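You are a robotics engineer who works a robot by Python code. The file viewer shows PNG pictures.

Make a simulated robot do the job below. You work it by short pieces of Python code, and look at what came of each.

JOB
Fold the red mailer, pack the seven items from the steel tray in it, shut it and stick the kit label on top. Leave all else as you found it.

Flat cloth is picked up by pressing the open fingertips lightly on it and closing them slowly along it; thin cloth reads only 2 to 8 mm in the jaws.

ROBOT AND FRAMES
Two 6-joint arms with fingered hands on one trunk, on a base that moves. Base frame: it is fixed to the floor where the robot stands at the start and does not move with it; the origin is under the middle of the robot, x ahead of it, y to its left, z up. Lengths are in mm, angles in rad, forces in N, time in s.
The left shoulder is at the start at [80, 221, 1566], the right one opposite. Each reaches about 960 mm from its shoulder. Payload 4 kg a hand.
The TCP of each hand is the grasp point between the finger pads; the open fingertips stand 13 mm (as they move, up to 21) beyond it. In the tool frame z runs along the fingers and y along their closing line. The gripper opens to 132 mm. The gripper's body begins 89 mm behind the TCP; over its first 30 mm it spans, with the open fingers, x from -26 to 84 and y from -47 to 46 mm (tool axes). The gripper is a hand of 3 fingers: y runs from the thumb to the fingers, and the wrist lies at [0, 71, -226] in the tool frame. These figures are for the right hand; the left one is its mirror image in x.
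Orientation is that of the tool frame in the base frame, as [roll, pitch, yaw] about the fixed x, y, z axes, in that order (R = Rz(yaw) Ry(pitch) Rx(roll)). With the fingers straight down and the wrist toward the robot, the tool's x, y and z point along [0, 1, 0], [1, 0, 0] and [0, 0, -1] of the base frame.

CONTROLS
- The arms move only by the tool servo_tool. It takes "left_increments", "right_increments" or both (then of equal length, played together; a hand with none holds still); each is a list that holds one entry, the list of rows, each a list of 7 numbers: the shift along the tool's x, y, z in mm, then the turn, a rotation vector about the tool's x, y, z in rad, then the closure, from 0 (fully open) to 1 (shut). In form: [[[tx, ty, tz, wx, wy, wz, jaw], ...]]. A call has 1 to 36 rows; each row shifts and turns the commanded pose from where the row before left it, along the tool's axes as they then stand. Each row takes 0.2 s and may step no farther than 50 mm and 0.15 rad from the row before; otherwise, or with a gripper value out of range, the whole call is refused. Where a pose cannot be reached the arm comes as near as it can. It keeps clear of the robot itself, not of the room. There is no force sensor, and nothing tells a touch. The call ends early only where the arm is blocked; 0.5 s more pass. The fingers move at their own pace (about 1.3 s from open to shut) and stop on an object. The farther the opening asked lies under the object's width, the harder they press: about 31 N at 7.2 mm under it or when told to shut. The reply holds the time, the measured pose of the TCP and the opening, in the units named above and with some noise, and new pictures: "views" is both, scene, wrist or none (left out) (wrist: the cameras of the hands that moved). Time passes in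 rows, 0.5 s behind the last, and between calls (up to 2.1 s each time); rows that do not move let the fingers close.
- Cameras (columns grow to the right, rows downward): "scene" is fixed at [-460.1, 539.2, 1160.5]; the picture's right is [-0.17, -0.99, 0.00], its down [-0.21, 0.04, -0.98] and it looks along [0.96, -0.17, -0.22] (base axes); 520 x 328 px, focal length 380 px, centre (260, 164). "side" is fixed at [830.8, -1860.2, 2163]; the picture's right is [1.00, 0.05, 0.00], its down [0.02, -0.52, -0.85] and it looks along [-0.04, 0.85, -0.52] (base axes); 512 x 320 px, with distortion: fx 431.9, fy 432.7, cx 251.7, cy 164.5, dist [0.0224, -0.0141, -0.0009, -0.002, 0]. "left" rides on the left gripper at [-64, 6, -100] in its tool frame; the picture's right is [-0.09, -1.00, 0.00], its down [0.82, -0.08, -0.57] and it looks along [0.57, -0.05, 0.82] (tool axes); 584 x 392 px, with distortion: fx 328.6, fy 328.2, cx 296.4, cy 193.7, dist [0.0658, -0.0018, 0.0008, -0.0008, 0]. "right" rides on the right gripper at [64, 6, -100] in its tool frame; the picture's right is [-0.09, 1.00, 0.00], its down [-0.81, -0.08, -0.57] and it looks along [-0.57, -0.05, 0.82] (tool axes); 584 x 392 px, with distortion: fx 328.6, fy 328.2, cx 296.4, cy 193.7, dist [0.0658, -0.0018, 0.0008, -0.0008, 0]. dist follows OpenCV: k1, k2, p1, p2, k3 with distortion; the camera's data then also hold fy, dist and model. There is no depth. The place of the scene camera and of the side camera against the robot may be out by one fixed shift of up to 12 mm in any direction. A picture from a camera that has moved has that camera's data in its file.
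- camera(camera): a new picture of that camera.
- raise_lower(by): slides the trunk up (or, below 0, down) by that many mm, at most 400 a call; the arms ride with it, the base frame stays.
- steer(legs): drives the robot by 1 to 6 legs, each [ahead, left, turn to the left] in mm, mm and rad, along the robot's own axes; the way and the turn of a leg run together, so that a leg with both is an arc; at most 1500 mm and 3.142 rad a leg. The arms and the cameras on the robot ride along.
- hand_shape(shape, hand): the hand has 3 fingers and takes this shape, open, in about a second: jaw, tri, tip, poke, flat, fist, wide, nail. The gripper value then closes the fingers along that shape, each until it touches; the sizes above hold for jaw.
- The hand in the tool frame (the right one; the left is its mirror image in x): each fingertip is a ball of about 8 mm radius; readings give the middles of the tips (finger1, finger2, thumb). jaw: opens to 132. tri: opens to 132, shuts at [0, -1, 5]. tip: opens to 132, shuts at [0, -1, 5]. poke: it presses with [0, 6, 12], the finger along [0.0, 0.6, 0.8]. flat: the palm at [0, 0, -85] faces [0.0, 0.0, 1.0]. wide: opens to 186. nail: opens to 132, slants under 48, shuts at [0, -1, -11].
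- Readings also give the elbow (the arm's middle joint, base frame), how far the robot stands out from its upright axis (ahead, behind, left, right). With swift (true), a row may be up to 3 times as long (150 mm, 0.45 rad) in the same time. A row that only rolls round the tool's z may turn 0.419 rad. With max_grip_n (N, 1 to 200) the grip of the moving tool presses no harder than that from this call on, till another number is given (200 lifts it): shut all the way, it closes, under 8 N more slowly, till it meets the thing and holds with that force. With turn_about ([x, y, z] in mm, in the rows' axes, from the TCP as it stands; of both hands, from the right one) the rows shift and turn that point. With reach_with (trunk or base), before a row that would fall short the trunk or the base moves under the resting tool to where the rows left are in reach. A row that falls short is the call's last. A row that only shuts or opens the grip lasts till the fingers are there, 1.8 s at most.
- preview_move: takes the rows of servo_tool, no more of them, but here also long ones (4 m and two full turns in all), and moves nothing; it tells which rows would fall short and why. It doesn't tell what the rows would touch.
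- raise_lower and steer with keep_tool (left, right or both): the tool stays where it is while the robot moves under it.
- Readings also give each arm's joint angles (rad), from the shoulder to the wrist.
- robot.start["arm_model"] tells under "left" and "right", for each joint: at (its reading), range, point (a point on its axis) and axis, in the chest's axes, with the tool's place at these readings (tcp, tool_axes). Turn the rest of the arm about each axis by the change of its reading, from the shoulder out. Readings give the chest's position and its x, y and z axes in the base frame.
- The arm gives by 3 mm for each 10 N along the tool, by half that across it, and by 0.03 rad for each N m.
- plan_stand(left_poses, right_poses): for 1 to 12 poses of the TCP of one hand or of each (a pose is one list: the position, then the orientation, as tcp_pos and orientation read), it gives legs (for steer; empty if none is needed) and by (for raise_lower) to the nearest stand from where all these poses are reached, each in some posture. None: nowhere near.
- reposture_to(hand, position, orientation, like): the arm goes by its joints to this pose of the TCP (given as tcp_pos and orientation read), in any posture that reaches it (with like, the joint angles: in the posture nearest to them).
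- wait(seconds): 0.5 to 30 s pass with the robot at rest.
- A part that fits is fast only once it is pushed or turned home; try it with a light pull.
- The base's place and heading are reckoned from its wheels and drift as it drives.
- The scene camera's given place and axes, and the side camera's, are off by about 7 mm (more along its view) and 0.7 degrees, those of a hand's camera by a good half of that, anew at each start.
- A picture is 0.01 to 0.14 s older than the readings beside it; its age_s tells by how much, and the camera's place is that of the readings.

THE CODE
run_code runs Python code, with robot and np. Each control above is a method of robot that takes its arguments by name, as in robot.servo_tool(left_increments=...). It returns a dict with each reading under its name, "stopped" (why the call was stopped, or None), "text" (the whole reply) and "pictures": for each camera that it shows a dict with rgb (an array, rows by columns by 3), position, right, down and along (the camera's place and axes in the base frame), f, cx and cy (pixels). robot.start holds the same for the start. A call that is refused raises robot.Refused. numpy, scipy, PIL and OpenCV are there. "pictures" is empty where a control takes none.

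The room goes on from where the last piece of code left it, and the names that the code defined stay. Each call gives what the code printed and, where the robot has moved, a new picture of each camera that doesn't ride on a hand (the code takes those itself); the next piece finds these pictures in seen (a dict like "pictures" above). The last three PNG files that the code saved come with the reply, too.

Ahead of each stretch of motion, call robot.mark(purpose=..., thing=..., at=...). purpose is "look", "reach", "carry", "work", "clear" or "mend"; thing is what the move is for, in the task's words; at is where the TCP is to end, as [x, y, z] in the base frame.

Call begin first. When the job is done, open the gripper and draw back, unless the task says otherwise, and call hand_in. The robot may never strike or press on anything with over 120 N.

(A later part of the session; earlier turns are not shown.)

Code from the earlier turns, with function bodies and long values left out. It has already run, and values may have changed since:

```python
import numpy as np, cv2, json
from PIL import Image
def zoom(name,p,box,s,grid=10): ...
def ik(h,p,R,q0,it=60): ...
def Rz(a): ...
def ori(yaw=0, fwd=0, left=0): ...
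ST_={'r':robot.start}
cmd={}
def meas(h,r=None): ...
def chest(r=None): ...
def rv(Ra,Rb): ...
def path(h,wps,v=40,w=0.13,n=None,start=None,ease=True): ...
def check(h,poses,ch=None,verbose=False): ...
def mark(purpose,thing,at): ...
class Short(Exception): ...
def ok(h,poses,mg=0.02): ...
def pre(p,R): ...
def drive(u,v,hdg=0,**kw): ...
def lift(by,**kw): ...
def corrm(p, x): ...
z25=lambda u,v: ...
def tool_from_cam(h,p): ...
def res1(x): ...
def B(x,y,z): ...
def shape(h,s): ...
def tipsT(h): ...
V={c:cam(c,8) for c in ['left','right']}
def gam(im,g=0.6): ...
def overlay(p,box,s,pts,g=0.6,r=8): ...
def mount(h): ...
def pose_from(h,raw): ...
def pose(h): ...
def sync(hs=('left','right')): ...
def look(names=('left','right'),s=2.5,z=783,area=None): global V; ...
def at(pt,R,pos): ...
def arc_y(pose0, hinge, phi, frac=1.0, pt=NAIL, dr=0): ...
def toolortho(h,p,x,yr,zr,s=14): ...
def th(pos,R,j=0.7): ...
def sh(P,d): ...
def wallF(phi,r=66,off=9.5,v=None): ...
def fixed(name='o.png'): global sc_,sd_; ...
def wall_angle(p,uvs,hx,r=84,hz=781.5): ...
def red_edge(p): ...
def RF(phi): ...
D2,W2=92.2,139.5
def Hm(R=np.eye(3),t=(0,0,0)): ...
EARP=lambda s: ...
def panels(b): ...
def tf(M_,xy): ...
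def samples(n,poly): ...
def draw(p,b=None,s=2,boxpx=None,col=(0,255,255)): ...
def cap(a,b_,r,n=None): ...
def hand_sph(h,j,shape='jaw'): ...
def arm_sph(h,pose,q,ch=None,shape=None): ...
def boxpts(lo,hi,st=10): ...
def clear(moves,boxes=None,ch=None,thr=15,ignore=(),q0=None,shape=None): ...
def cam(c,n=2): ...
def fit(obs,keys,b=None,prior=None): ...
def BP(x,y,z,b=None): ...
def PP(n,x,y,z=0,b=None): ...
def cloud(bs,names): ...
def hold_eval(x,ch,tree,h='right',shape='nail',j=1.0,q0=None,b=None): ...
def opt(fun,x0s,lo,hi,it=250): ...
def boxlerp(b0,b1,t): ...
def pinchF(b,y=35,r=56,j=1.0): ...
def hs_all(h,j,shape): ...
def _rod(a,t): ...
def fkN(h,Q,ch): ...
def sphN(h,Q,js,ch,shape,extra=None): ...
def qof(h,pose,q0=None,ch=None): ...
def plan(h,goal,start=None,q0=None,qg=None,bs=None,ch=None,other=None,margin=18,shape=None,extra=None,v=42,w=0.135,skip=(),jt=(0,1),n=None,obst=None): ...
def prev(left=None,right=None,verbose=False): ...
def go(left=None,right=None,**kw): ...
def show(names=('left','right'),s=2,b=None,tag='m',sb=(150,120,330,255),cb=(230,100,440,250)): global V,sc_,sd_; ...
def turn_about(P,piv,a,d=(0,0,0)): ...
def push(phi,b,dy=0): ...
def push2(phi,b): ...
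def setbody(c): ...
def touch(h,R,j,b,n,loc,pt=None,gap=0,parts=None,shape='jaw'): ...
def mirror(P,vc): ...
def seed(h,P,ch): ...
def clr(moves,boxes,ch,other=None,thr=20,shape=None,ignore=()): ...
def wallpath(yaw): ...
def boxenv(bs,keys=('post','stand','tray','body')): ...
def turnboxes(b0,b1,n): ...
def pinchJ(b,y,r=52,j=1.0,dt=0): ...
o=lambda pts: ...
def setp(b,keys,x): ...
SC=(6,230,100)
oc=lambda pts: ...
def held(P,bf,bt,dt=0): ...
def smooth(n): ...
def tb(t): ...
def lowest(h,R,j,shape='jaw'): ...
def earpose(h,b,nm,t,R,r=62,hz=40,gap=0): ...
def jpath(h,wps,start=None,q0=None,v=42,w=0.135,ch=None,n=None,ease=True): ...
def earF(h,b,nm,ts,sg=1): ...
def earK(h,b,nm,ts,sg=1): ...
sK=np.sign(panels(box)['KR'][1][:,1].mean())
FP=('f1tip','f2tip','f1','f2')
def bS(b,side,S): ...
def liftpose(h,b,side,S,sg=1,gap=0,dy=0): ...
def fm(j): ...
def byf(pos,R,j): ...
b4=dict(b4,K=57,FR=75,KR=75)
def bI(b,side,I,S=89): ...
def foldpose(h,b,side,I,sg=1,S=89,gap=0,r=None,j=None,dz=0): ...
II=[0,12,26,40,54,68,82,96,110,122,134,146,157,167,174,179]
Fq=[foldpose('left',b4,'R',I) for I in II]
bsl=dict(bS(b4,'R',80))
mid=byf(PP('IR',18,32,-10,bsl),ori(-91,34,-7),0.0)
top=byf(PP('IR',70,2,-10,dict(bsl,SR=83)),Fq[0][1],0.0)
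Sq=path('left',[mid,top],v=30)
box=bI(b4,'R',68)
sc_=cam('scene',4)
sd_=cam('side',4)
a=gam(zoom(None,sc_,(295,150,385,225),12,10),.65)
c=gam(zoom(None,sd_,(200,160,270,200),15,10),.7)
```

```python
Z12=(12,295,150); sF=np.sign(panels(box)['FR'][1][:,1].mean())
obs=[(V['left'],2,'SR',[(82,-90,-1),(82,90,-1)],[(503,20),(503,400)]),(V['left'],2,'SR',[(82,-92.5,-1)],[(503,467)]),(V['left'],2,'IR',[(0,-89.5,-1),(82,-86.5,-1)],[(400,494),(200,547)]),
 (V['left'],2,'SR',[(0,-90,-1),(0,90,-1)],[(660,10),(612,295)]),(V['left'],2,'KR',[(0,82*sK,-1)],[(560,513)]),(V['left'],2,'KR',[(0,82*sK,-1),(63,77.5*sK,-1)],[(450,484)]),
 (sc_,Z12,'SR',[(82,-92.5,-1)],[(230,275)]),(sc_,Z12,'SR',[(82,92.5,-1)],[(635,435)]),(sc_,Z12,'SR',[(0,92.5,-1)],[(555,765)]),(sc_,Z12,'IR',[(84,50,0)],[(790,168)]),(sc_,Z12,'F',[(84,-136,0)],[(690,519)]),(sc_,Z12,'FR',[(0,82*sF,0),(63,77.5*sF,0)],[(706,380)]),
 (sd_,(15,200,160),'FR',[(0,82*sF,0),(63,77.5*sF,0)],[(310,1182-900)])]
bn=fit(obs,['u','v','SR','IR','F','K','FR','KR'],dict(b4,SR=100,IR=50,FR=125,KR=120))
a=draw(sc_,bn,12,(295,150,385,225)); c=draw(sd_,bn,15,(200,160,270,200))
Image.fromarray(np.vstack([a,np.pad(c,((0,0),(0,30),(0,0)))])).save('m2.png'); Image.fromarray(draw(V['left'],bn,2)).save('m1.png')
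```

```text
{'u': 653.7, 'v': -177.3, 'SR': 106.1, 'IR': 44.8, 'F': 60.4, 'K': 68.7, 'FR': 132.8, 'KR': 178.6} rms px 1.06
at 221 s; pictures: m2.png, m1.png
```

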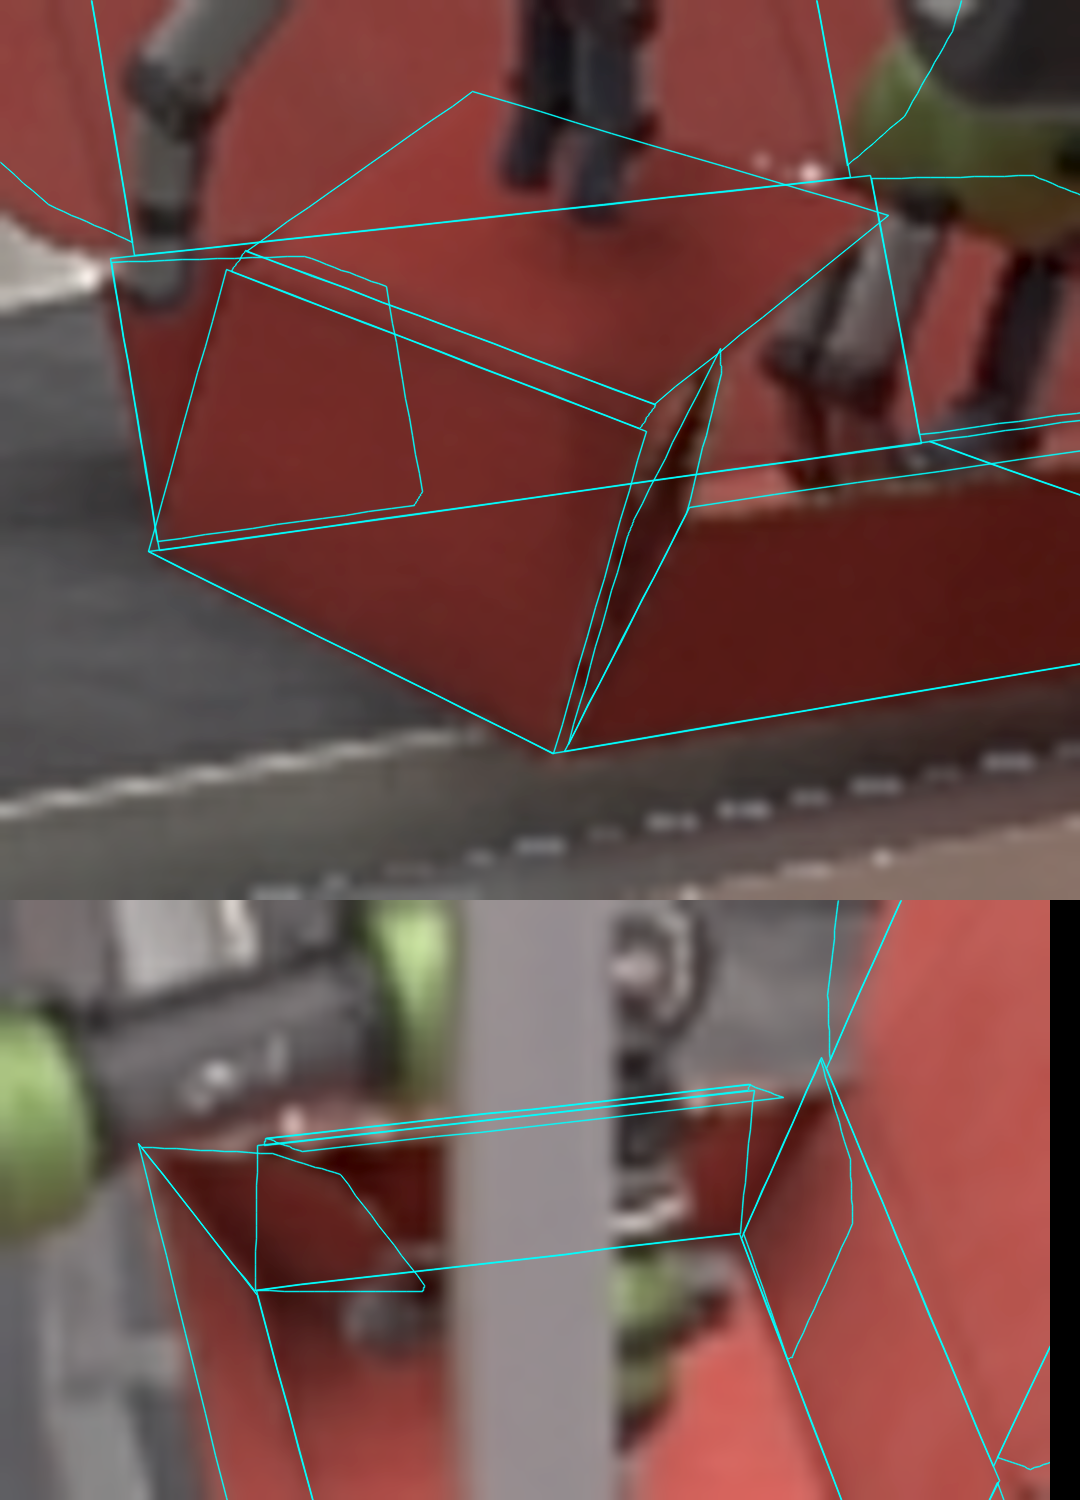

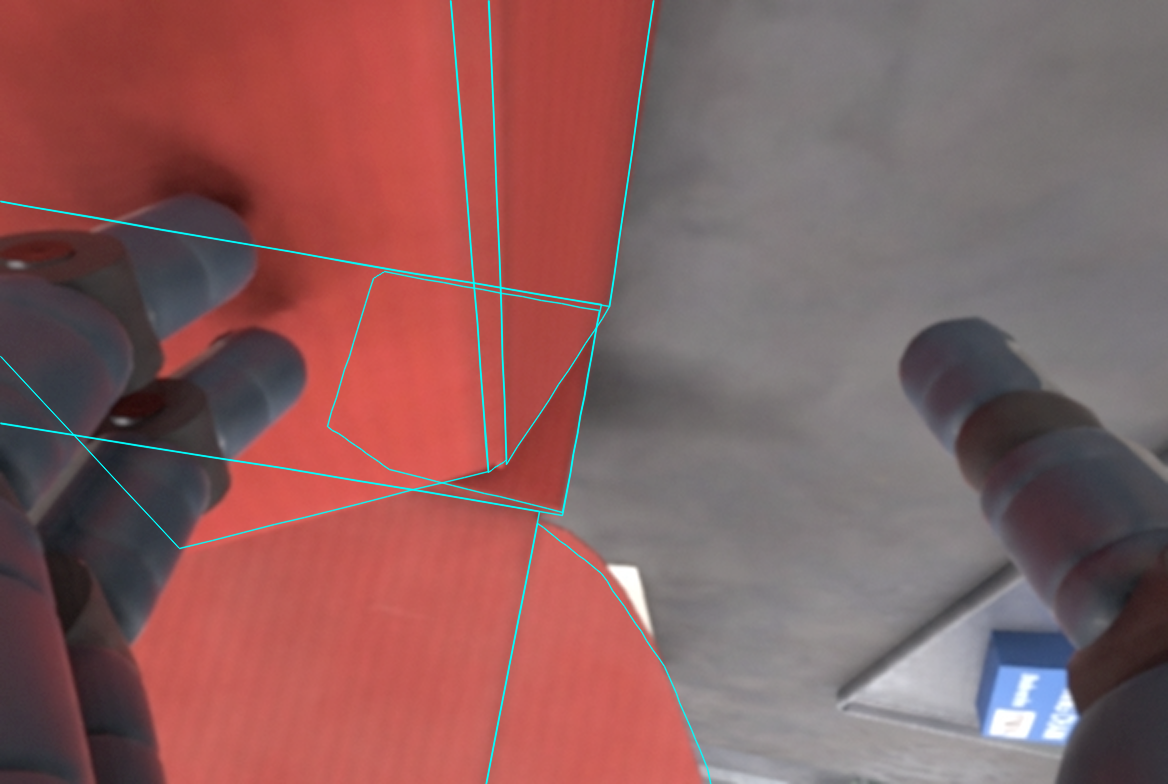

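```python
b5=dict(b4,c=np.array([650.5,-177.5,781.3]),F=60,K=57)
bn=dict(b5,SR=106,IR=45,FR=132,KR=130)
M_=panels(bn)['IR'][0]; p,R=meas('left'); tp=np.array([p+R@[x,60.6,6.5] for x in (-12,12)]); print(((tp-M_[:3,3])@M_[:3,:3]).round(1))
def tipon(b,side,S,I,r,R,j,sg=1,gap=0):
    bb=dict(b,**{'S'+side:S,'I'+side:I}); M_=panels(bb)['I'+side][0]
    return byf(PP('I'+side,r,0,-9.3-gap-12*abs(R[:,0]@M_[:3,2]),bb)+[0,0,0],R,j)
J=cmd['left'][2]
st=[(106,151,45),(96,150,46),(86,152,47),(81,160,46),(80,170,45),(82,180,43)]
Gq=[tipon(b5,'R',S,A-S,r,ori(-90,fw,-7),J) for (S,A,r),fw in zip(st,(16,16,15,14,13,12))]
print(cmd['left'][0].round(),[p[0].round().tolist() for p in Gq]); print(prev(left=Gq[1:]))
```

```text
[[ 41.3  13.5 -13.7]
 [ 43.7  -9.6 -19.8]]
[648. -33. 899.] [[649.0, -38.0, 896.0], [649.0, -23.0, 900.0], [649.0, -11.0, 899.0], [649.0, -7.0, 893.0], [649.0, -9.0, 885.0], [649.0, -13.0, 877.0]]
True
at 221 s; pictures: scene, side
```

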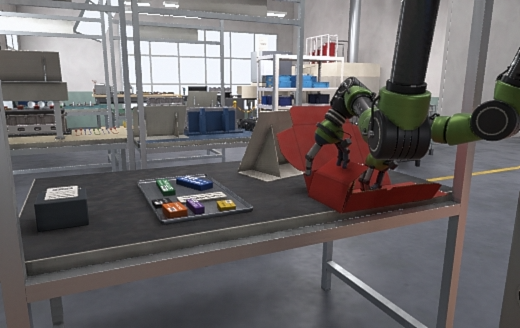

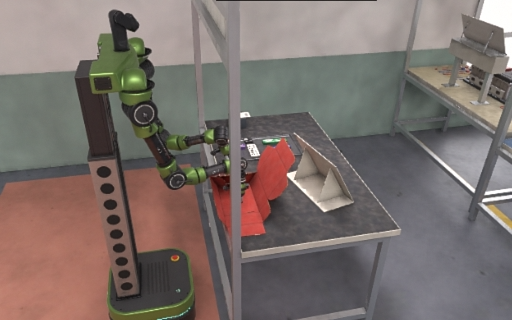

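```python
mark('mend','red mailer: let the left wall back so the inner panel bears on the ears',Gq[3][0])
go(left=Gq[1:4],quiet=False,tol=18)
def closeup(b,side='left'):
    global sc_,sd_
    V[side]=cam(side,1); sc_=cam('scene',4); sd_=cam('side',4)
    bx=(295,150,385,225) if side=='left' else (370,145,460,220); by=(200,160,270,200) if side=='left' else (205,190,275,230)
    a=gam(zoom(None,sc_,bx,8,0),.65); a2=draw(sc_,b,8,bx); c=gam(zoom(None,sd_,by,10,0),.7); c2=draw(sd_,b,10,by)
    Image.fromarray(np.vstack([np.hstack([a,a2]),np.pad(np.hstack([c,c2]),((0,0),(0,40),(0,0)))])).save('m2.png'); Image.fromarray(draw(V[side],b,2)).save('m1.png')
box=dict(b5,SR=81,IR=79,FR=108,KR=108,F=66,K=64); closeup(box)
```

```text
{"left joints allow a turn about the tool's z of": [1.571, -0.175]}
left [649.3  -6.7 894.9] err [0.  0.3 2. ] rot [-0.2 -0.1 -0.1] gap 103.4 q [-0.34  0.07  0.    1.82 -0.64 -1.83 -1.31]
right [ 650.6 -206.3  791.1] err [3.1 0.7 7. ] rot [-0.1 -0.6 -0.1] gap 0.0 q [-0.31  0.2   0.    1.38 -0.34 -1.67 -1.28]
t 222.2 chest [ 138.  -134.9 1424.4] stopped None
at 222 s; pictures: scene, side, m2.png, m1.png
```

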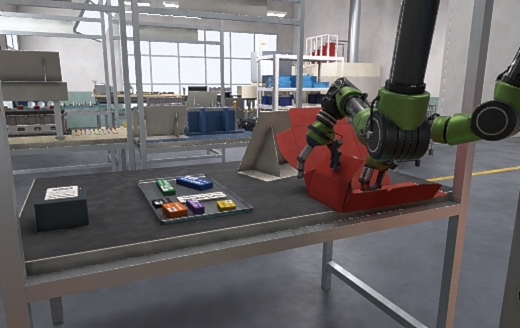

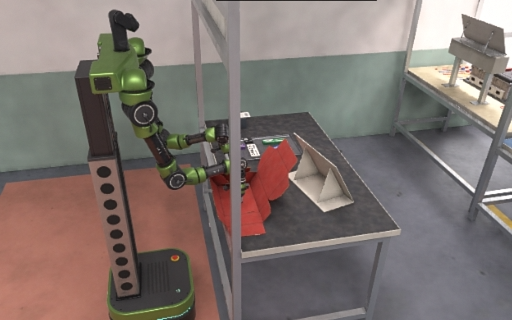

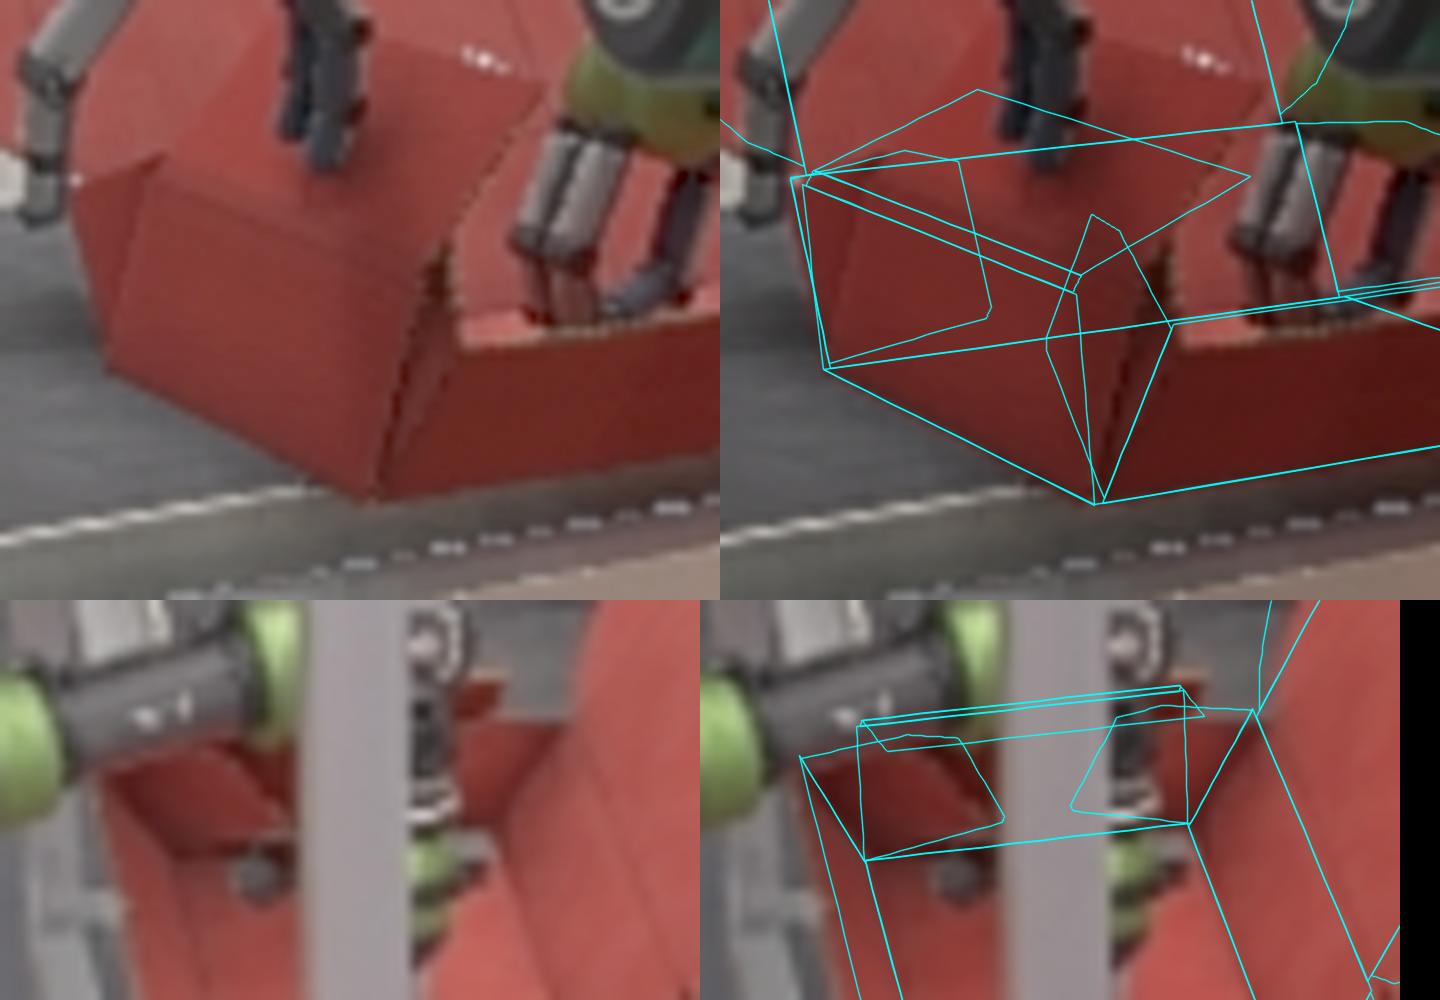

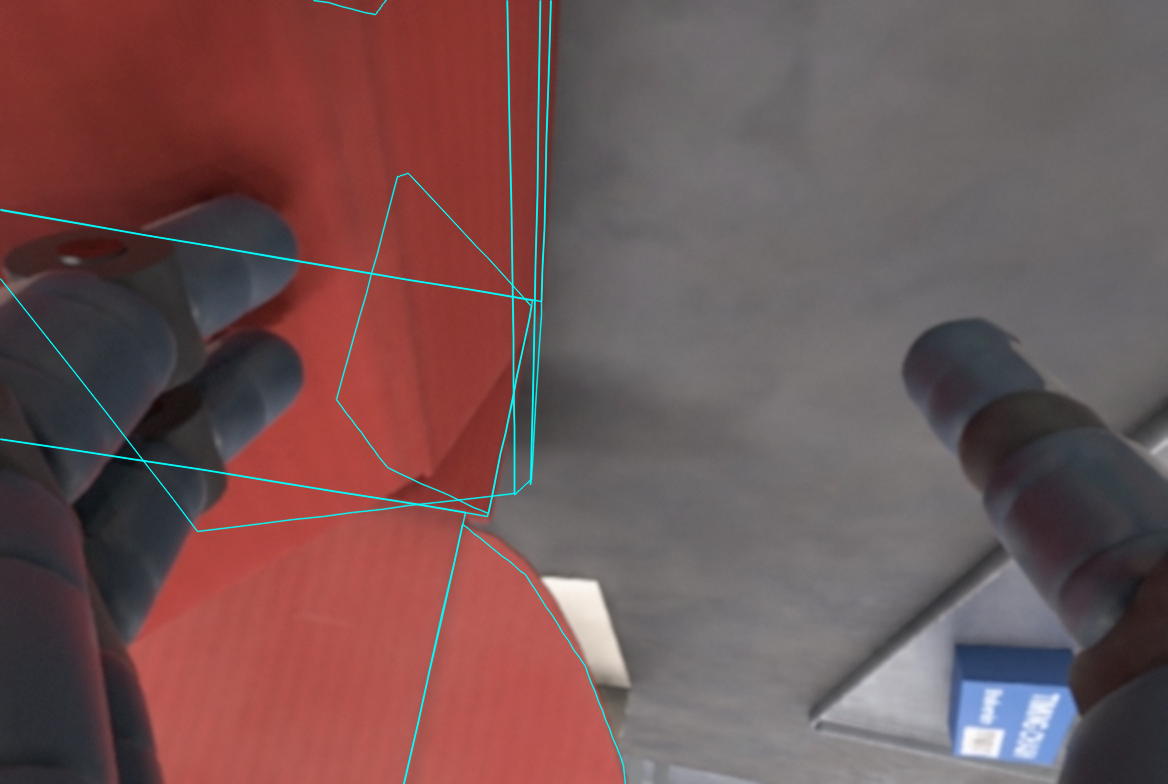

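```python
def sdist(h,P,parts,b,n,face):
    """smallest clearance of the named hand parts to face (+1 inner, -1 outer) of panel n"""
    M_,poly=panels(b)[n]; hs=hand_sph(h,P[2],'jaw'); S=np.vstack([hs[k] for k in parts]); L_=(S[:,:3]@P[1].T+P[0]-M_[:3,3])@M_[:3,:3]
    ins=np.array([cv2.pointPolygonTest(poly.astype(np.float32),(float(x),float(y)),True) for x,y in L_[:,:2]]); o=np.maximum(0,-ins); rr=S[:,3]+0.6; m=o<rr
    return (face*L_[m,2]-np.sqrt(rr[m]**2-o[m]**2)).min() if m.any() else 99.
from scipy.optimize import brentq
TP=('thtip','th')
def fork(b,S,I,a,j,pitch,depth,y0,gap=0,az=0):
    bb=dict(b,SR=S,IR=I); M_=panels(bb)['SR'][0]; tt=fm(j)*[1,-1,1]
    def mk(yaw):
        R=Rz(az)@ori(yaw,pitch,0); P=[at(tt,R,PP('SR',82-a,92.5-depth,12,bb)),R,j]
        P[0]=P[0]-M_[:3,2]*(sdist('left',P,TP,bb,'SR',1)-gap); return P
    ys=np.arange(y0+50,y0-70,-4.); d=[sdist('left',mk(y),FP,bb,'IR',-1)-gap for y in ys]
    k=[i for i in range(len(ys)-1) if 0<d[i]<60 and d[i+1]<=0]
    if not k: print('no fork',S,I,np.round(d)); return None,None
    y=brentq(lambda y:sdist('left',mk(y),FP,bb,'IR',-1)-gap,ys[k[0]+1],ys[k[0]],xtol=0.1); return mk(y),y
b5=dict(b5,F=58,K=56,FR=75,KR=75)
ST=[(56,22,16),(52,36,17),(47,52,19),(42,68,22),(37,84,26),(32,100,31),(27,116,36),(23,130,40),(20,142,44)]
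for pitch,az in ((62,0),(75,0),(70,-15)):
    y=50; Fk=[]
    for S,I,a in ST:
        P,y=fork(b5,S,I,a,0.58,pitch,16,y,az=az); Fk.append(P); M_=panels(dict(b5,SR=S,IR=I))['IR'][0]
        print(S,I,round(y),P[0].round(),((P[0]+P[1]@fm(.58)-M_[:3,3])@M_[:3,:3]).round(),end=' ; ')
    print(); q=seed('left',Fk[-1],chest())
    for P in Fk[::-2]: q=ik('left',chest()[1].T@(P[0]-chest()[0]),chest()[1].T@P[1],q,200)[0]; print(q.round(2))
    clear(dict(left=Fk),[dict(b5,SR=S,IR=I) for S,I,a in ST],thr=15,ignore=('base',),q0=dict(left=q))
```

```text
56 22 40 [583.  15. 868.] [ 39.  50. -20.] ; 52 36 34 [584.  15. 867.] [ 39.  48. -19.] ; 47 52 28 [585.  15. 864.] [ 40.  46. -19.] ; 42 68 22 [585.  14. 860.] [ 41.  45. -18.] ; 37 84 16 [586.  10. 857.] [ 45.  44. -17.] ; 32 100 9 [586.   4. 853.] [ 53.  43. -17.] ; 27 116 -3 [587.  -5. 849.] [ 66.  43. -17.] ; no fork 23 130 [25. 22. 23. 25. 26. 26. 25. 24. 23. 21. 19. 17. 14. 11.  8.  6.  6. 14. 11.  8.  6. 99. 99. 99. 99. 99. 99. 99. 99. 99.]
Traceback (most recent call last):
  File "code123", line 23, in <module>
    print(S,I,round(y),P[0].round(),((P[0]+P[1]@fm(.58)-M_[:3,3])@M_[:3,:3]).round(),end=' ; ')
              ~~~~~^^^
TypeError: type NoneType doesn't define __round__ method
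at 222 s; pictures: none, as the robot has not moved
```

```python
ST=[(56,22,12),(52,36,13),(47,52,14),(42,68,16),(37,84,19),(32,100,23),(27,116,29),(23,130,37),(20,142,46)]
def forks(b,ST,j,pitch,az,depth=16,verbose=True):
    y=50; Fk=[]
    for S,I,a in ST:
        P,y_=fork(b,S,I,a,j,pitch,depth,y,az=az)
        if P is None: break
        y=y_; Fk.append(P); M_=panels(dict(b,SR=S,IR=I))['IR'][0]
        if verbose: print(S,I,round(y),P[0].round(),((P[0]+P[1]@fm(j)-M_[:3,3])@M_[:3,:3]).round(),end=' ; ')
    return Fk
for pitch,az in ((60,0),(75,0),(70,-15)):
    Fk=forks(b5,ST,0.68,pitch,az)
    print(); q=seed('left',Fk[-1],chest())
    for P in Fk[::-2]: q=ik('left',chest()[1].T@(P[0]-chest()[0]),chest()[1].T@P[1],q,200)[0]; print(q.round(2))
    clear(dict(left=Fk),[dict(b5,SR=S,IR=I) for S,I,a in ST],thr=15,ignore=('base',),q0=dict(left=q))
```

```text
56 22 45 [580.  14. 865.] [ 30.  55. -19.] ; 52 36 39 [581.  16. 864.] [ 29.  53. -19.] ; 47 52 32 [582.  17. 861.] [ 30.  51. -18.] ; 42 68 26 [583.  18. 858.] [ 31.  50. -18.] ; 37 84 19 [584.  16. 854.] [ 34.  49. -17.] ; 32 100 11 [584.  12. 850.] [ 41.  47. -16.] ; 27 116 2 [584.   4. 846.] [ 51.  47. -16.] ; 23 130 -9 [584.  -7. 840.] [ 63.  47. -16.] ; no fork 20 142 [ 8. 10. 12. 14. 16. 17. 17. 16. 15. 14. 13. 11.  9.  7.  4.  3.  2. 11.  9.  6.  4.  2.  2. 99. 99. 99. 99. 99. 99. 99.]

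[-0.46 -0.39  0.    1.92 -0.26 -1.27  0.4 ]
[-0.28 -0.43  0.    1.98  0.03 -1.17  0.41]
[-0.18 -0.46  0.    2.01  0.23 -1.12  0.42]
[-0.13 -0.48  0.    2.01  0.41 -1.06  0.47]
l.f1tip-FR -5@7 | l.f1-FR -4@7 | r.th-table -2@0 | l.f1tip-IR 1@7 | l.thtip-SR 1@3 | l.th-FR 1@0 | l.th-SR 1@7 | l.th-F 4@0 | l.f1-IR 5@0 | l.f2-FR 7@7 | l.thtip-sR 7@0 | l.thtip-FR 8@0 | l.f2tip-FR 9@7 | r.f1-table 10@0 | r.f2-table 10@0 | l.thtip-IR 12@0 | l.f2tip-IR 14@7
{'left': ('miss 0.0 margin 0.55', [-0.46, -0.39, 0.0, 1.92, -0.26, -1.27, 0.4])}
56 22 46 [574.  15. 866.] [ 33.  66. -19.] ; 52 36 39 [575.  16. 865.] [ 34.  65. -19.] ; 47 52 32 [576.  17. 864.] [ 36.  64. -18.] ; 42 68 25 [576.  15. 862.] [ 40.  63. -18.] ; 37 84 16 [576.  11. 861.] [ 47.  62. -17.] ; 32 100 5 [577.   5. 858.] [ 56.  61. -17.] ; 27 116 -8 [577.  -4. 853.] [ 68.  61. -18.] ; 23 130 -45 [575. -26. 839.] [92. 66.  5.] ; no fork 20 142 [ 24.  23.  21.  19.  17.  17.  25.  23.  21.  19.  17.  16.  99.  99.  99.  99.  99.  99.  99.  99.  99.  99.  99.  99.  99. -63. -71. -77. -80. -83.]

[-0.8  -0.37  0.    1.71 -0.91 -1.32  0.58]
[-0.43 -0.51  0.    1.91 -0.26 -0.83  0.6 ]
[-0.25 -0.55  0.    1.93  0.18 -0.69  0.4 ]
[-0.16 -0.56  0.    1.91  0.52 -0.65  0.25]
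l.f1tip-FR -7@6 | r.th-table -2@0 | l.f1tip-IR 1@6 | l.f2tip-IR 1@7 | l.thtip-SR 1@0 | l.th-SR 1@7 | l.th-F 3@0 | l.th-FR 3@0 | l.f1-FR 6@6 | l.f1-IR 6@0 | l.f2tip-FR 6@7 | l.thtip-sR 7@0 | l.thtip-FR 8@0 | r.f1-table 10@0 | r.f2-table 10@0 | l.thtip-IR 12@0 | l.th-IR 12@7 | l.f1-F 13@7 | l.f2-FR 14@7
{'left': ('miss 0.0 margin 0.59', [-0.8, -0.37, 0.0, 1.71, -0.91, -1.32, 0.58])}
56 22 51 [582.  15. 864.] [ 28.  52. -19.] ; 52 36 45 [582.  17. 863.] [ 29.  52. -18.] ; 47 52 39 [582.  18. 862.] [ 31.  52. -18.] ; 42 68 32 [582.  17. 860.] [ 36.  52. -17.] ; 37 84 23 [581.  13. 859.] [ 43.  52. -16.] ; 32 100 11 [581.   6. 857.] [ 54.  54. -16.] ; 27 116 -3 [579.  -3. 853.] [ 68.  58. -17.] ; no fork 23 130 [ 11.  14.  16.  18.  19.  20.  19.  19.  18.  16.  15.  13.  11.   8.   6.   4.   3.  13.  11.   8.   6.   4.   2.   4.  99.  99.  99.  99.  99. -42.]

[-0.24 -0.5   0.    1.94 -0.03 -0.92 -0.04]
[ 0.02 -0.49  0.    1.94  0.47 -1.02 -0.19]
[ 0.13 -0.48  0.    1.91  0.71 -1.1  -0.19]
[ 0.17 -0.47  0.    1.89  0.87 -1.14 -0.15]
l.f1tip-FR -7@6 | r.th-table -2@0 | l.f1tip-IR 1@6 | l.thtip-SR 1@0 | l.th-SR 1@6 | l.thtip-sR 7@0 | l.f1-FR 8@6 | l.f1-IR 10@0 | l.th-FR 10@0 | r.f1-table 10@0 | r.f2-table 10@0 | l.elbow-body 11@0 | l.thtip-FR 12@0 | l.thtip-IR 12@0 | l.f2tip-FR 13@6 | l.th-sR 13@0
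{'left': ('miss 0.0 margin 0.61', [-0.24, -0.5, 0.0, 1.94, -0.03, -0.92, -0.04])}
at 222 s; pictures: none, as the robot has not moved
```

```python
JF=0.68
br=dict(b5,SR=58,IR=22)
Pin,yin=fork(b5,58,22,14,JF,62,16,60,gap=5,az=-7); print(yin,Pin[0].round())
Ppre=[Pin[0]+[-58,3,6],Pin[1],JF]
Lq=path('left',[([632,55,900],ori(-84,20,-7),J),([590,98,900],ori(-62,30,-5),J),([528,80,892],Rz(-3)@ori(-10,46,0),0.6),([512,42,880],Rz(-6)@ori(32,58,0),JF),Ppre],v=42)
print(len(Lq))
clear(dict(left=Lq[3:]),[br],thr=25,ignore=('base',)); print(prev(left=Lq))
print([(p[0]+p[1]@fm(p[2])).round().tolist() for p in Lq[:8]])
```

```text
57.53451171952017 [580.  10. 863.]
22
l.f1-IR -8@0 | l.f1tip-IR -5@0 | r.th-table -2@0 | l.f2-IR 0@0 | l.f2tip-IR 2@0 | r.f1-table 10@0 | r.f2-table 10@0 | l.th-F 16@18 | l.th-FR 17@18 | l.thtip-F 18@18 | l.thtip-FR 18@18 | l.elbow-body 18@15
{'left': ('miss 0.0 margin 0.23', [0.06, -0.65, 0.0, 2.05, 0.82, -1.04, 0.19])}
True
[[647.0, -44.0, 899.0], [640.0, -7.0, 905.0], [634.0, 14.0, 907.0], [626.0, 32.0, 910.0], [619.0, 44.0, 913.0], [612.0, 50.0, 916.0], [603.0, 56.0, 918.0], [593.0, 61.0, 919.0]]
at 222 s; pictures: scene, side
```

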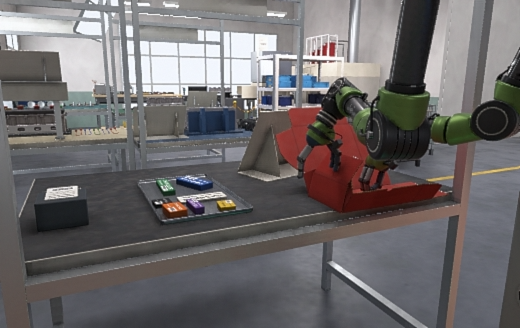

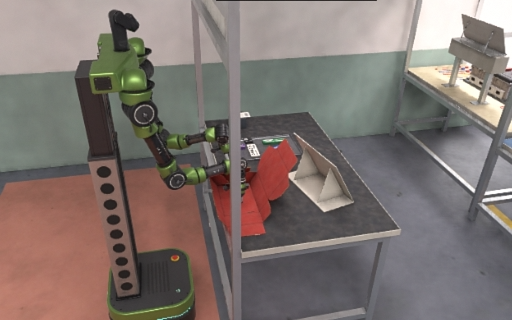

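```python
mark('mend','red mailer: regrip the left wall from its near end to crease its top fold',Pin[0])
go(left=Lq,quiet=False,tol=18)
box=br
show(names=('left',))
```

```text
{"left joints allow a turn about the tool's z of": [4.189, -0.524]}
left [521.   12.6 867.2] err [-1.  -0.9 -1.6] rot [0.2 0.3 0.2] gap 42.9 q [ 0.07 -0.65  0.    2.06  0.81 -1.04  0.2 ]
right [ 650.5 -206.2  791.1] err [3.  0.7 7. ] rot [-0.1 -0.6 -0.1] gap 0.0 q [-0.31  0.2   0.    1.38 -0.34 -1.67 -1.28]
t 227.3 chest [ 137.1 -135.8 1424.1] stopped None
at 227 s; pictures: scene, side, m1.png, m2.png
```

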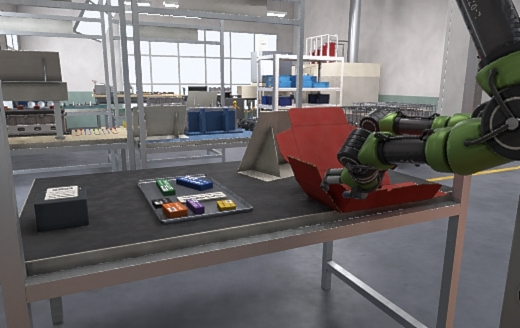

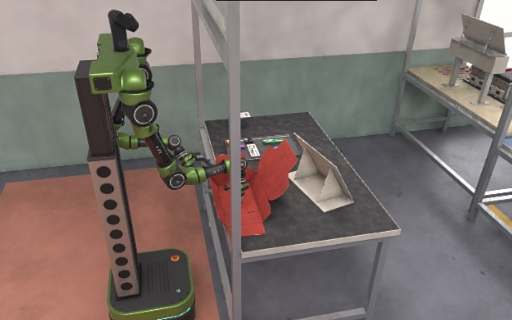

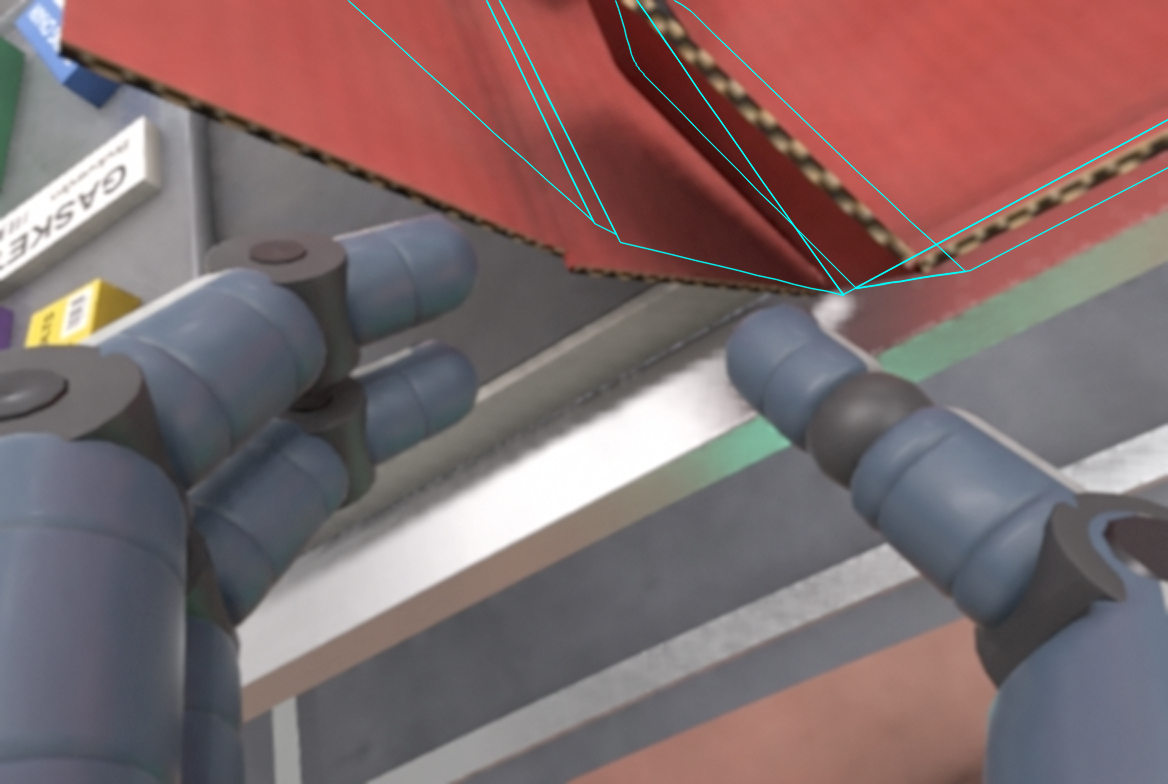

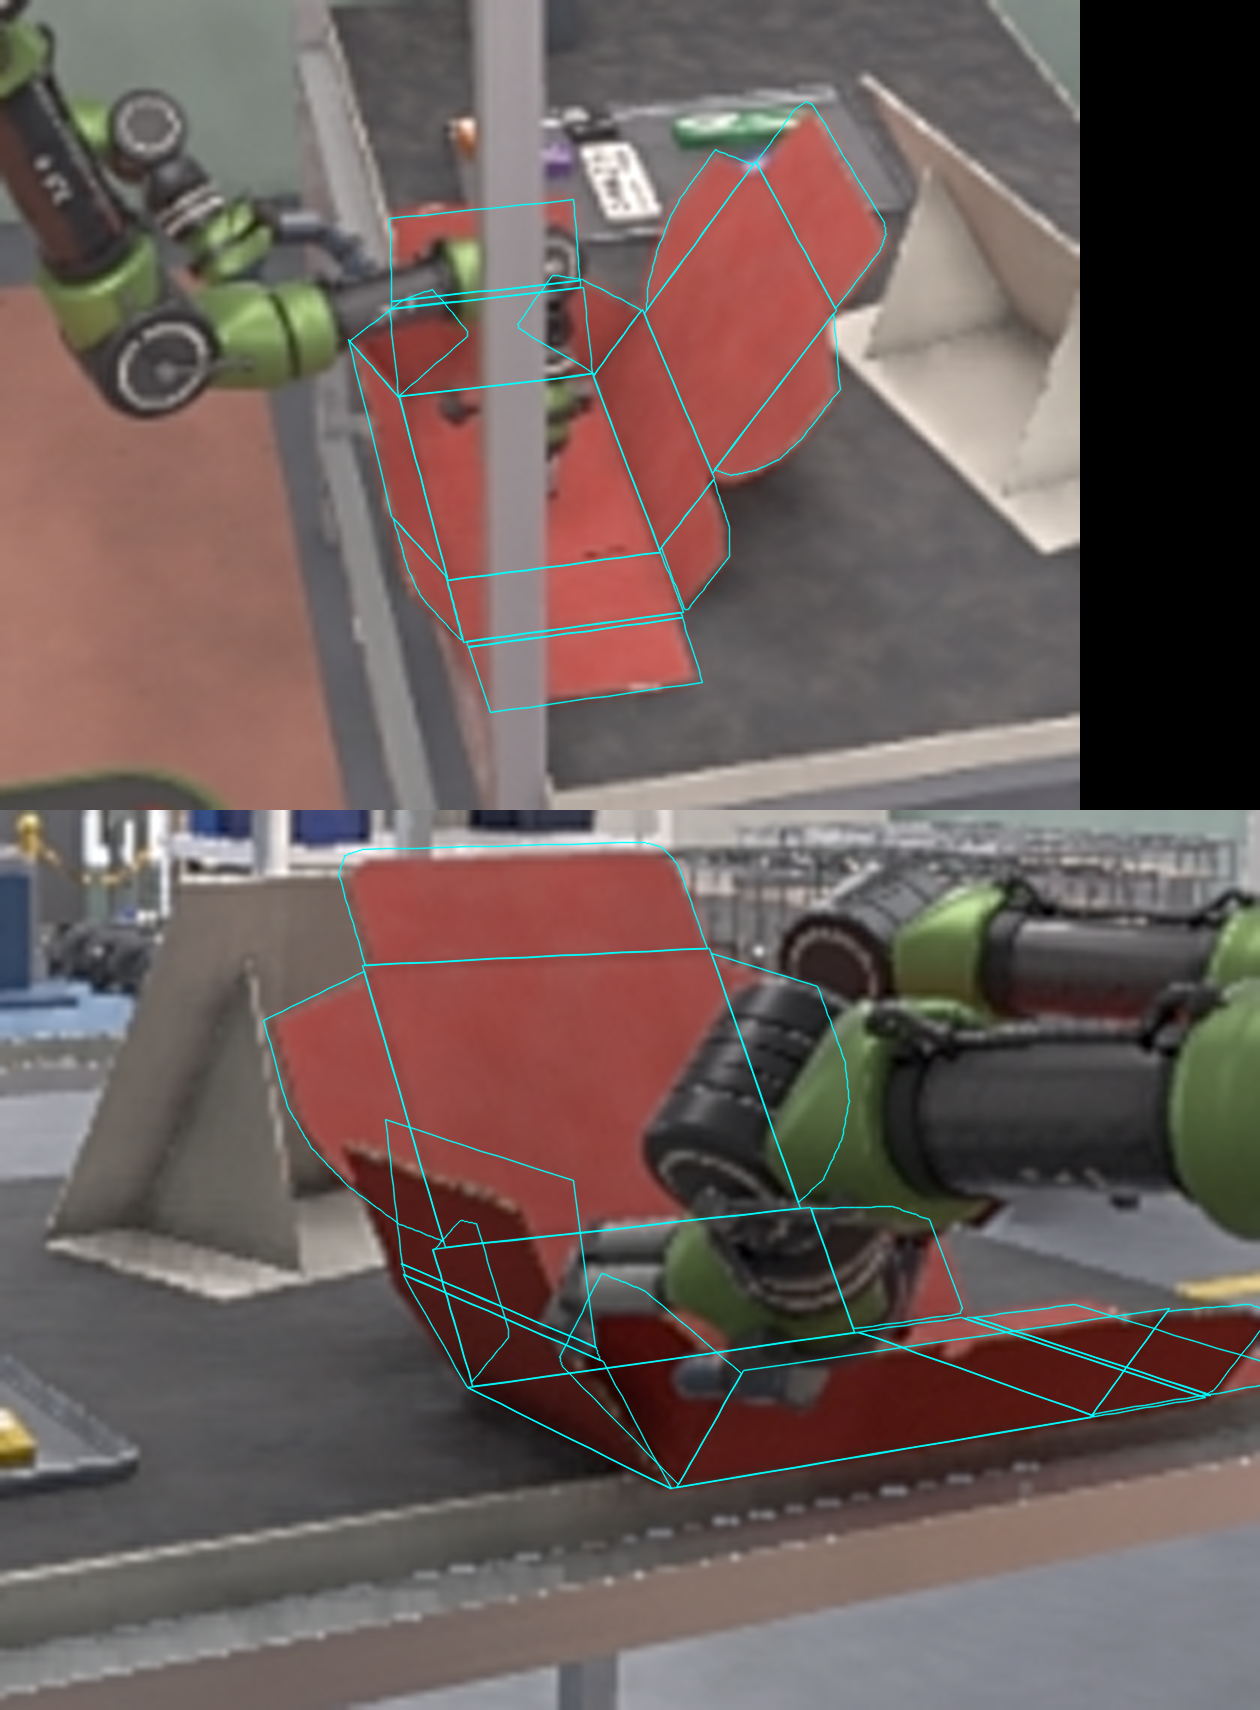

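```python
obs=[(V['left'],2,'SR',[(82,92.5,0)],[(568,269)]),(V['left'],2,'IR',[(82,86.5,0)],[(62,48)]),(V['left'],2,'SR',[(0,92.5,0),(82,92.5,0)],[(700,283),(790,292)]),(V['left'],2,'F',[(84,-136,0)],[(921,267)]),
 (V['left'],2,'F',[(84,-136,0),(84,100,0)],[(1150,157)]),(V['left'],2,'FR',[(0,82*sF,0),(63,77.5*sF,0)],[(700,68),(800,165)]),
 (sc_,SC,'IR',[(82,-86.5,0)],oc([(344,1146)])),(sc_,SC,'IR',[(82,86.5,0)],oc([(520,1209)])),(sc_,SC,'SR',[(0,92.5,-1)],oc([(672,1490)]))]
bn=fit(obs,['u','v','SR','IR','F','FR'],br); Image.fromarray(draw(V['left'],bn,2)).save('m1.png')
```

```text
{'u': 655.5, 'v': -172.1, 'SR': 51.3, 'IR': 16.8, 'F': 57.3, 'FR': 74.3} rms px 1.03
at 227 s; pictures: m1.png
```

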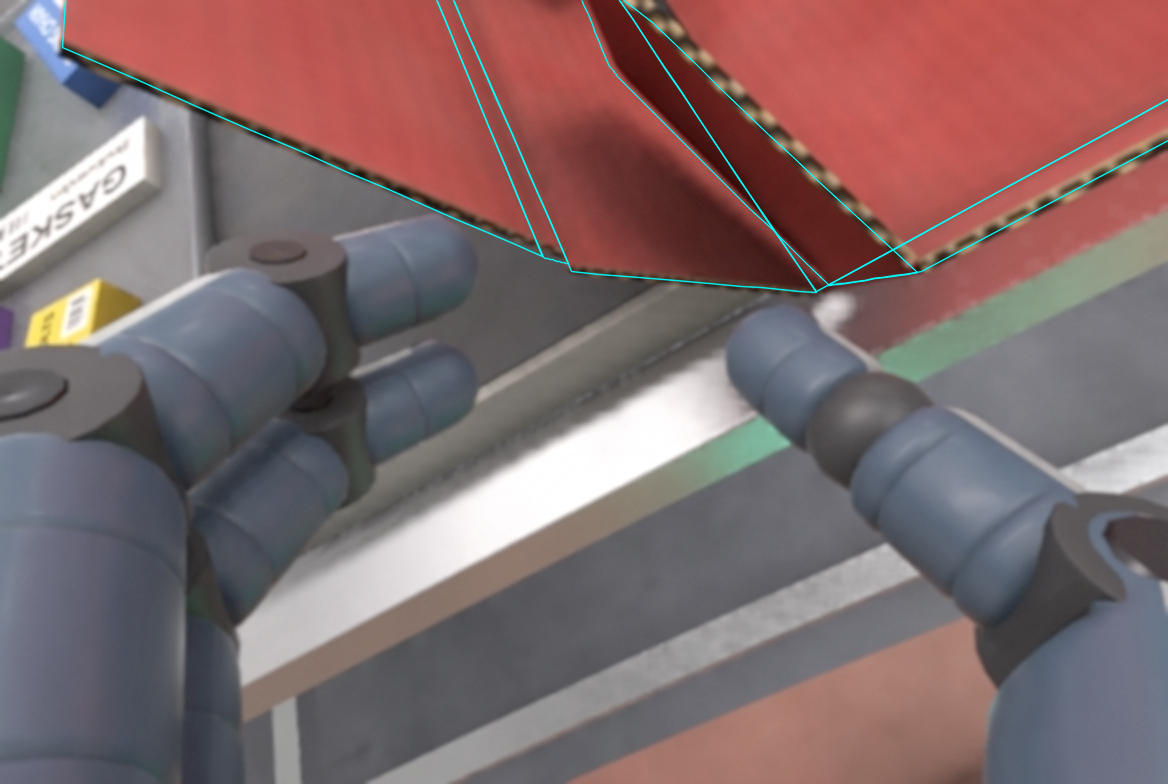

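```python
V['right']=cam('right')
obsR=[(V['right'],2,'base',[(-31,132.8,1)],o([(54,1388)])),(V['right'],2,'base',[(-67,132.8,1)],o([(148,1500)])),(V['right'],2,'base',[(-67,-132.8,1)],o([(1112,1177)])),(V['right'],2,'base',[(-D2,-100,1),(-D2,100,1)],o([(420,1468),(1040,1251)]))]
bR=fit(obsR,['u','v','a'],br)
bn=fit(obs,['SR','IR','F','FR'],dict(br,c=np.array([651,-176.5,781.3])))
Image.fromarray(np.vstack([draw(V['left'],bn,2),draw(V['right'],bR,2)])).save('m1.png'); print(tipsT('left').round(1))
```

```text
{'u': 648.0, 'v': -176.6, 'a': -181.1} rms px 0.75
{'SR': 51.1, 'IR': 16.2, 'F': 59.9, 'FR': 68.7} rms px 3.85
[[539.1  28.2 887. ]
 [531.6  42.3 870. ]
 [513.7 -12.  850.5]]
at 227 s; pictures: m1.png
```

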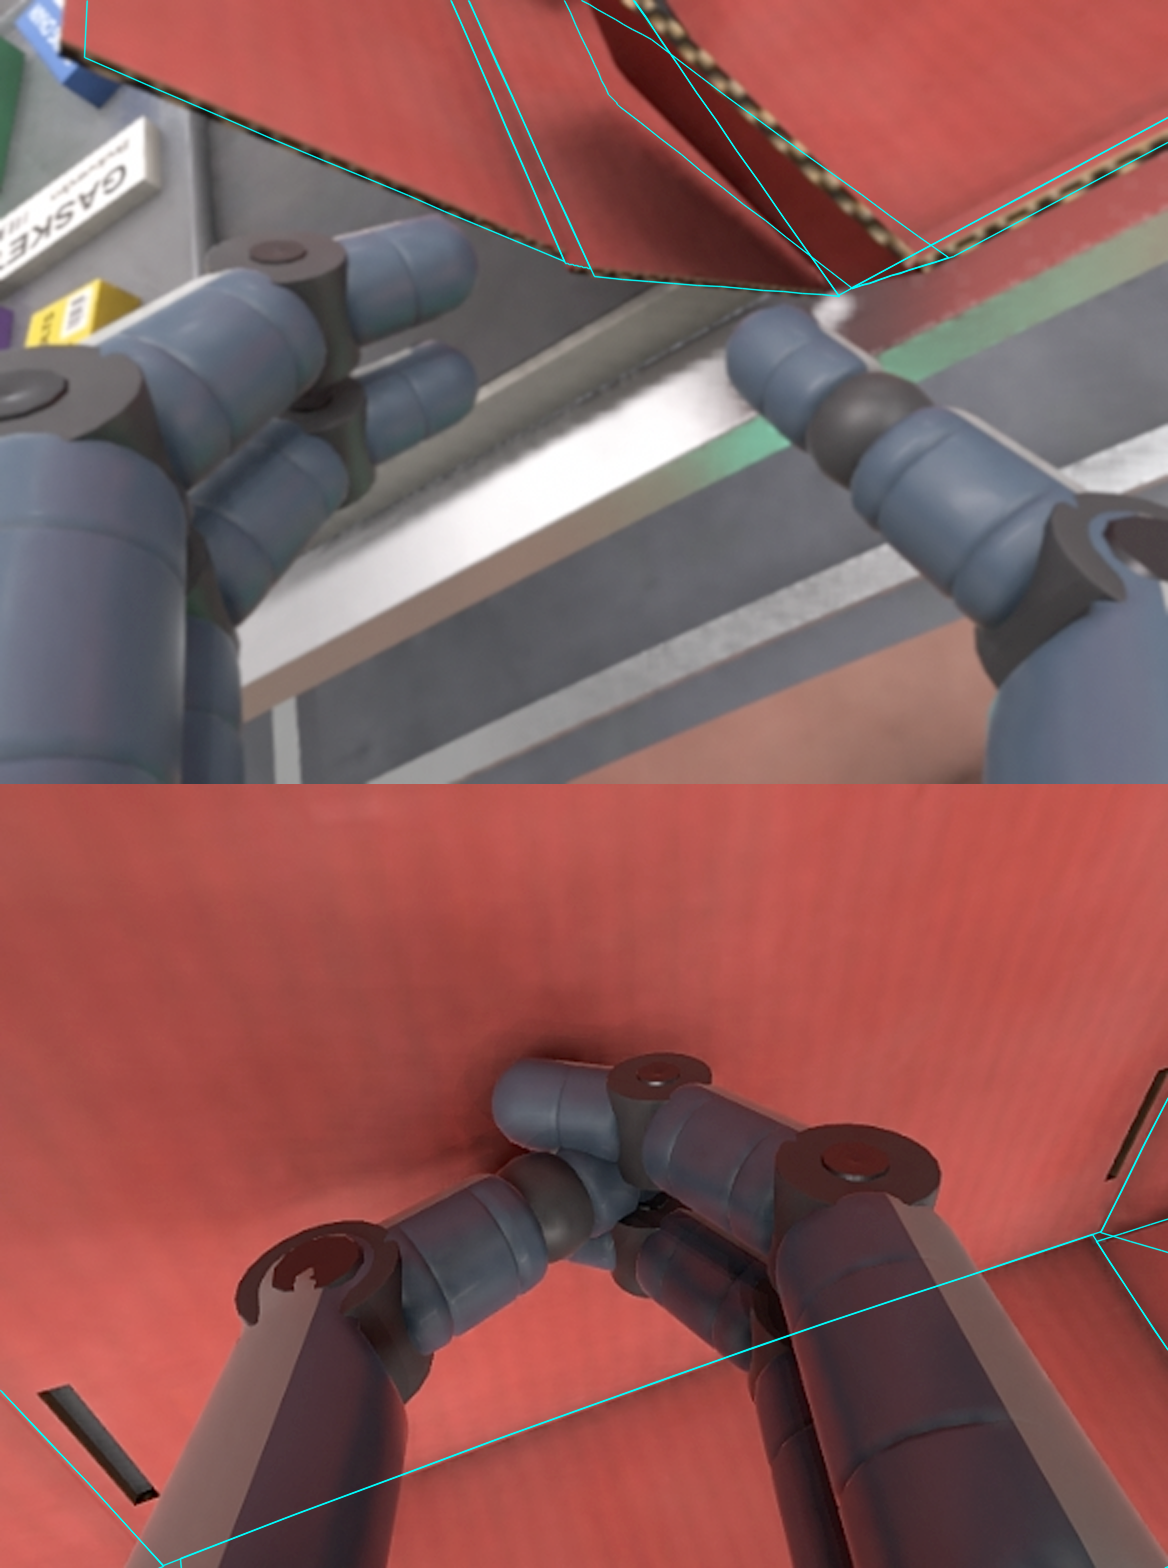

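```python
b6=dict(br,c=np.array([654.5,-173,781.3]),a=-180,SR=51.3,IR=16.8,F=57.5,FR=74)
Pin,yin=fork(b6,51.3,16.8,14,JF,62,16,66,gap=4.5,az=-7); print(yin,Pin[0].round())
ST=[(51,17,13),(48,34,13),(44,51,14),(40,68,16),(36,84,19),(31,99,23),(27,112,28),(24,122,33),(22,130,38),(21,135,42)]
y=62; Fk=[]
for (S,I,a),az,pt,dp in zip(ST,np.linspace(-7,0,10),np.linspace(62,58,10),np.linspace(16,12,10)):
    P,y=fork(b6,S,I,a,JF,pt,dp,y,az=az); Fk.append(P); M_=panels(dict(b6,SR=S,IR=I))['IR'][0]
    print(S,I,round(y),P[0].round(),((P[0]+P[1]@fm(JF)-M_[:3,3])@M_[:3,:3]).round())
Iq=path('left',[[Pin[0]+[-44,1,3],Pin[1],JF],Pin],v=20)
clear(dict(left=Iq),[b6],thr=15,ignore=('base',))
clear(dict(left=Fk),[dict(b6,SR=S,IR=I) for S,I,a in ST],thr=15,ignore=('base',))
print([round(np.linalg.norm(rv(a[1],b[1])),3) for a,b in zip([Pin]+Fk,Fk)])
```

```text
65.74286912717359 [583.  25. 856.]
51 17 56 [584.  27. 858.] [ 28.  55. -19.]
48 34 47 [585.  27. 859.] [ 29.  53. -19.]
44 51 38 [586.  27. 858.] [ 29.  52. -18.]
40 68 30 [586.  25. 856.] [ 31.  50. -18.]
36 84 22 [586.  22. 852.] [ 33.  50. -17.]
31 99 16 [586.  19. 848.] [ 38.  49. -16.]
27 112 9 [586.  14. 843.] [ 44.  49. -16.]
24 122 3 [586.   8. 840.] [ 50.  49. -15.]
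22 130 -2 [586.   2. 836.] [ 57.  49. -15.]
21 135 -6 [585.  -4. 834.] [ 62.  49. -15.]
r.th-table -2@0 | l.th-FR 0@4 | l.elbow-body 2@1 | l.th-F 4@3 | l.f1tip-IR 5@4 | l.thtip-SR 5@3 | l.thtip-FR 6@4 | r.f1-table 10@0 | r.f2-table 10@0 | l.thtip-sR 11@3 | l.f1-IR 12@3 | l.th-SR 14@4
{'left': ('miss 0.0 margin 0.53', [0.14, -0.48, 0.0, 1.9, 0.92, -1.09, 0.22])}
l.f1-FR -9@8 | l.f1tip-FR -7@8 | r.th-table -2@0 | l.f1tip-IR 1@9 | l.thtip-SR 1@9 | l.th-SR 1@6 | l.f2-FR 5@9 | l.f1-IR 6@0 | l.thtip-sR 7@0 | l.f2tip-FR 8@9 | l.th-FR 8@0 | r.f1-table 10@0 | r.f2-table 10@0 | l.th-F 11@0 | l.thtip-FR 12@0 | l.thtip-IR 12@1 | l.f2tip-IR 13@9
{'left': ('miss 0.0 margin 0.58', [-0.42, -0.38, 0.0, 1.91, -0.2, -1.28, 0.38])}
[0.167, 0.156, 0.144, 0.143, 0.128, 0.108, 0.107, 0.096, 0.094, 0.062]
at 227 s; pictures: none, as the robot has not moved
```

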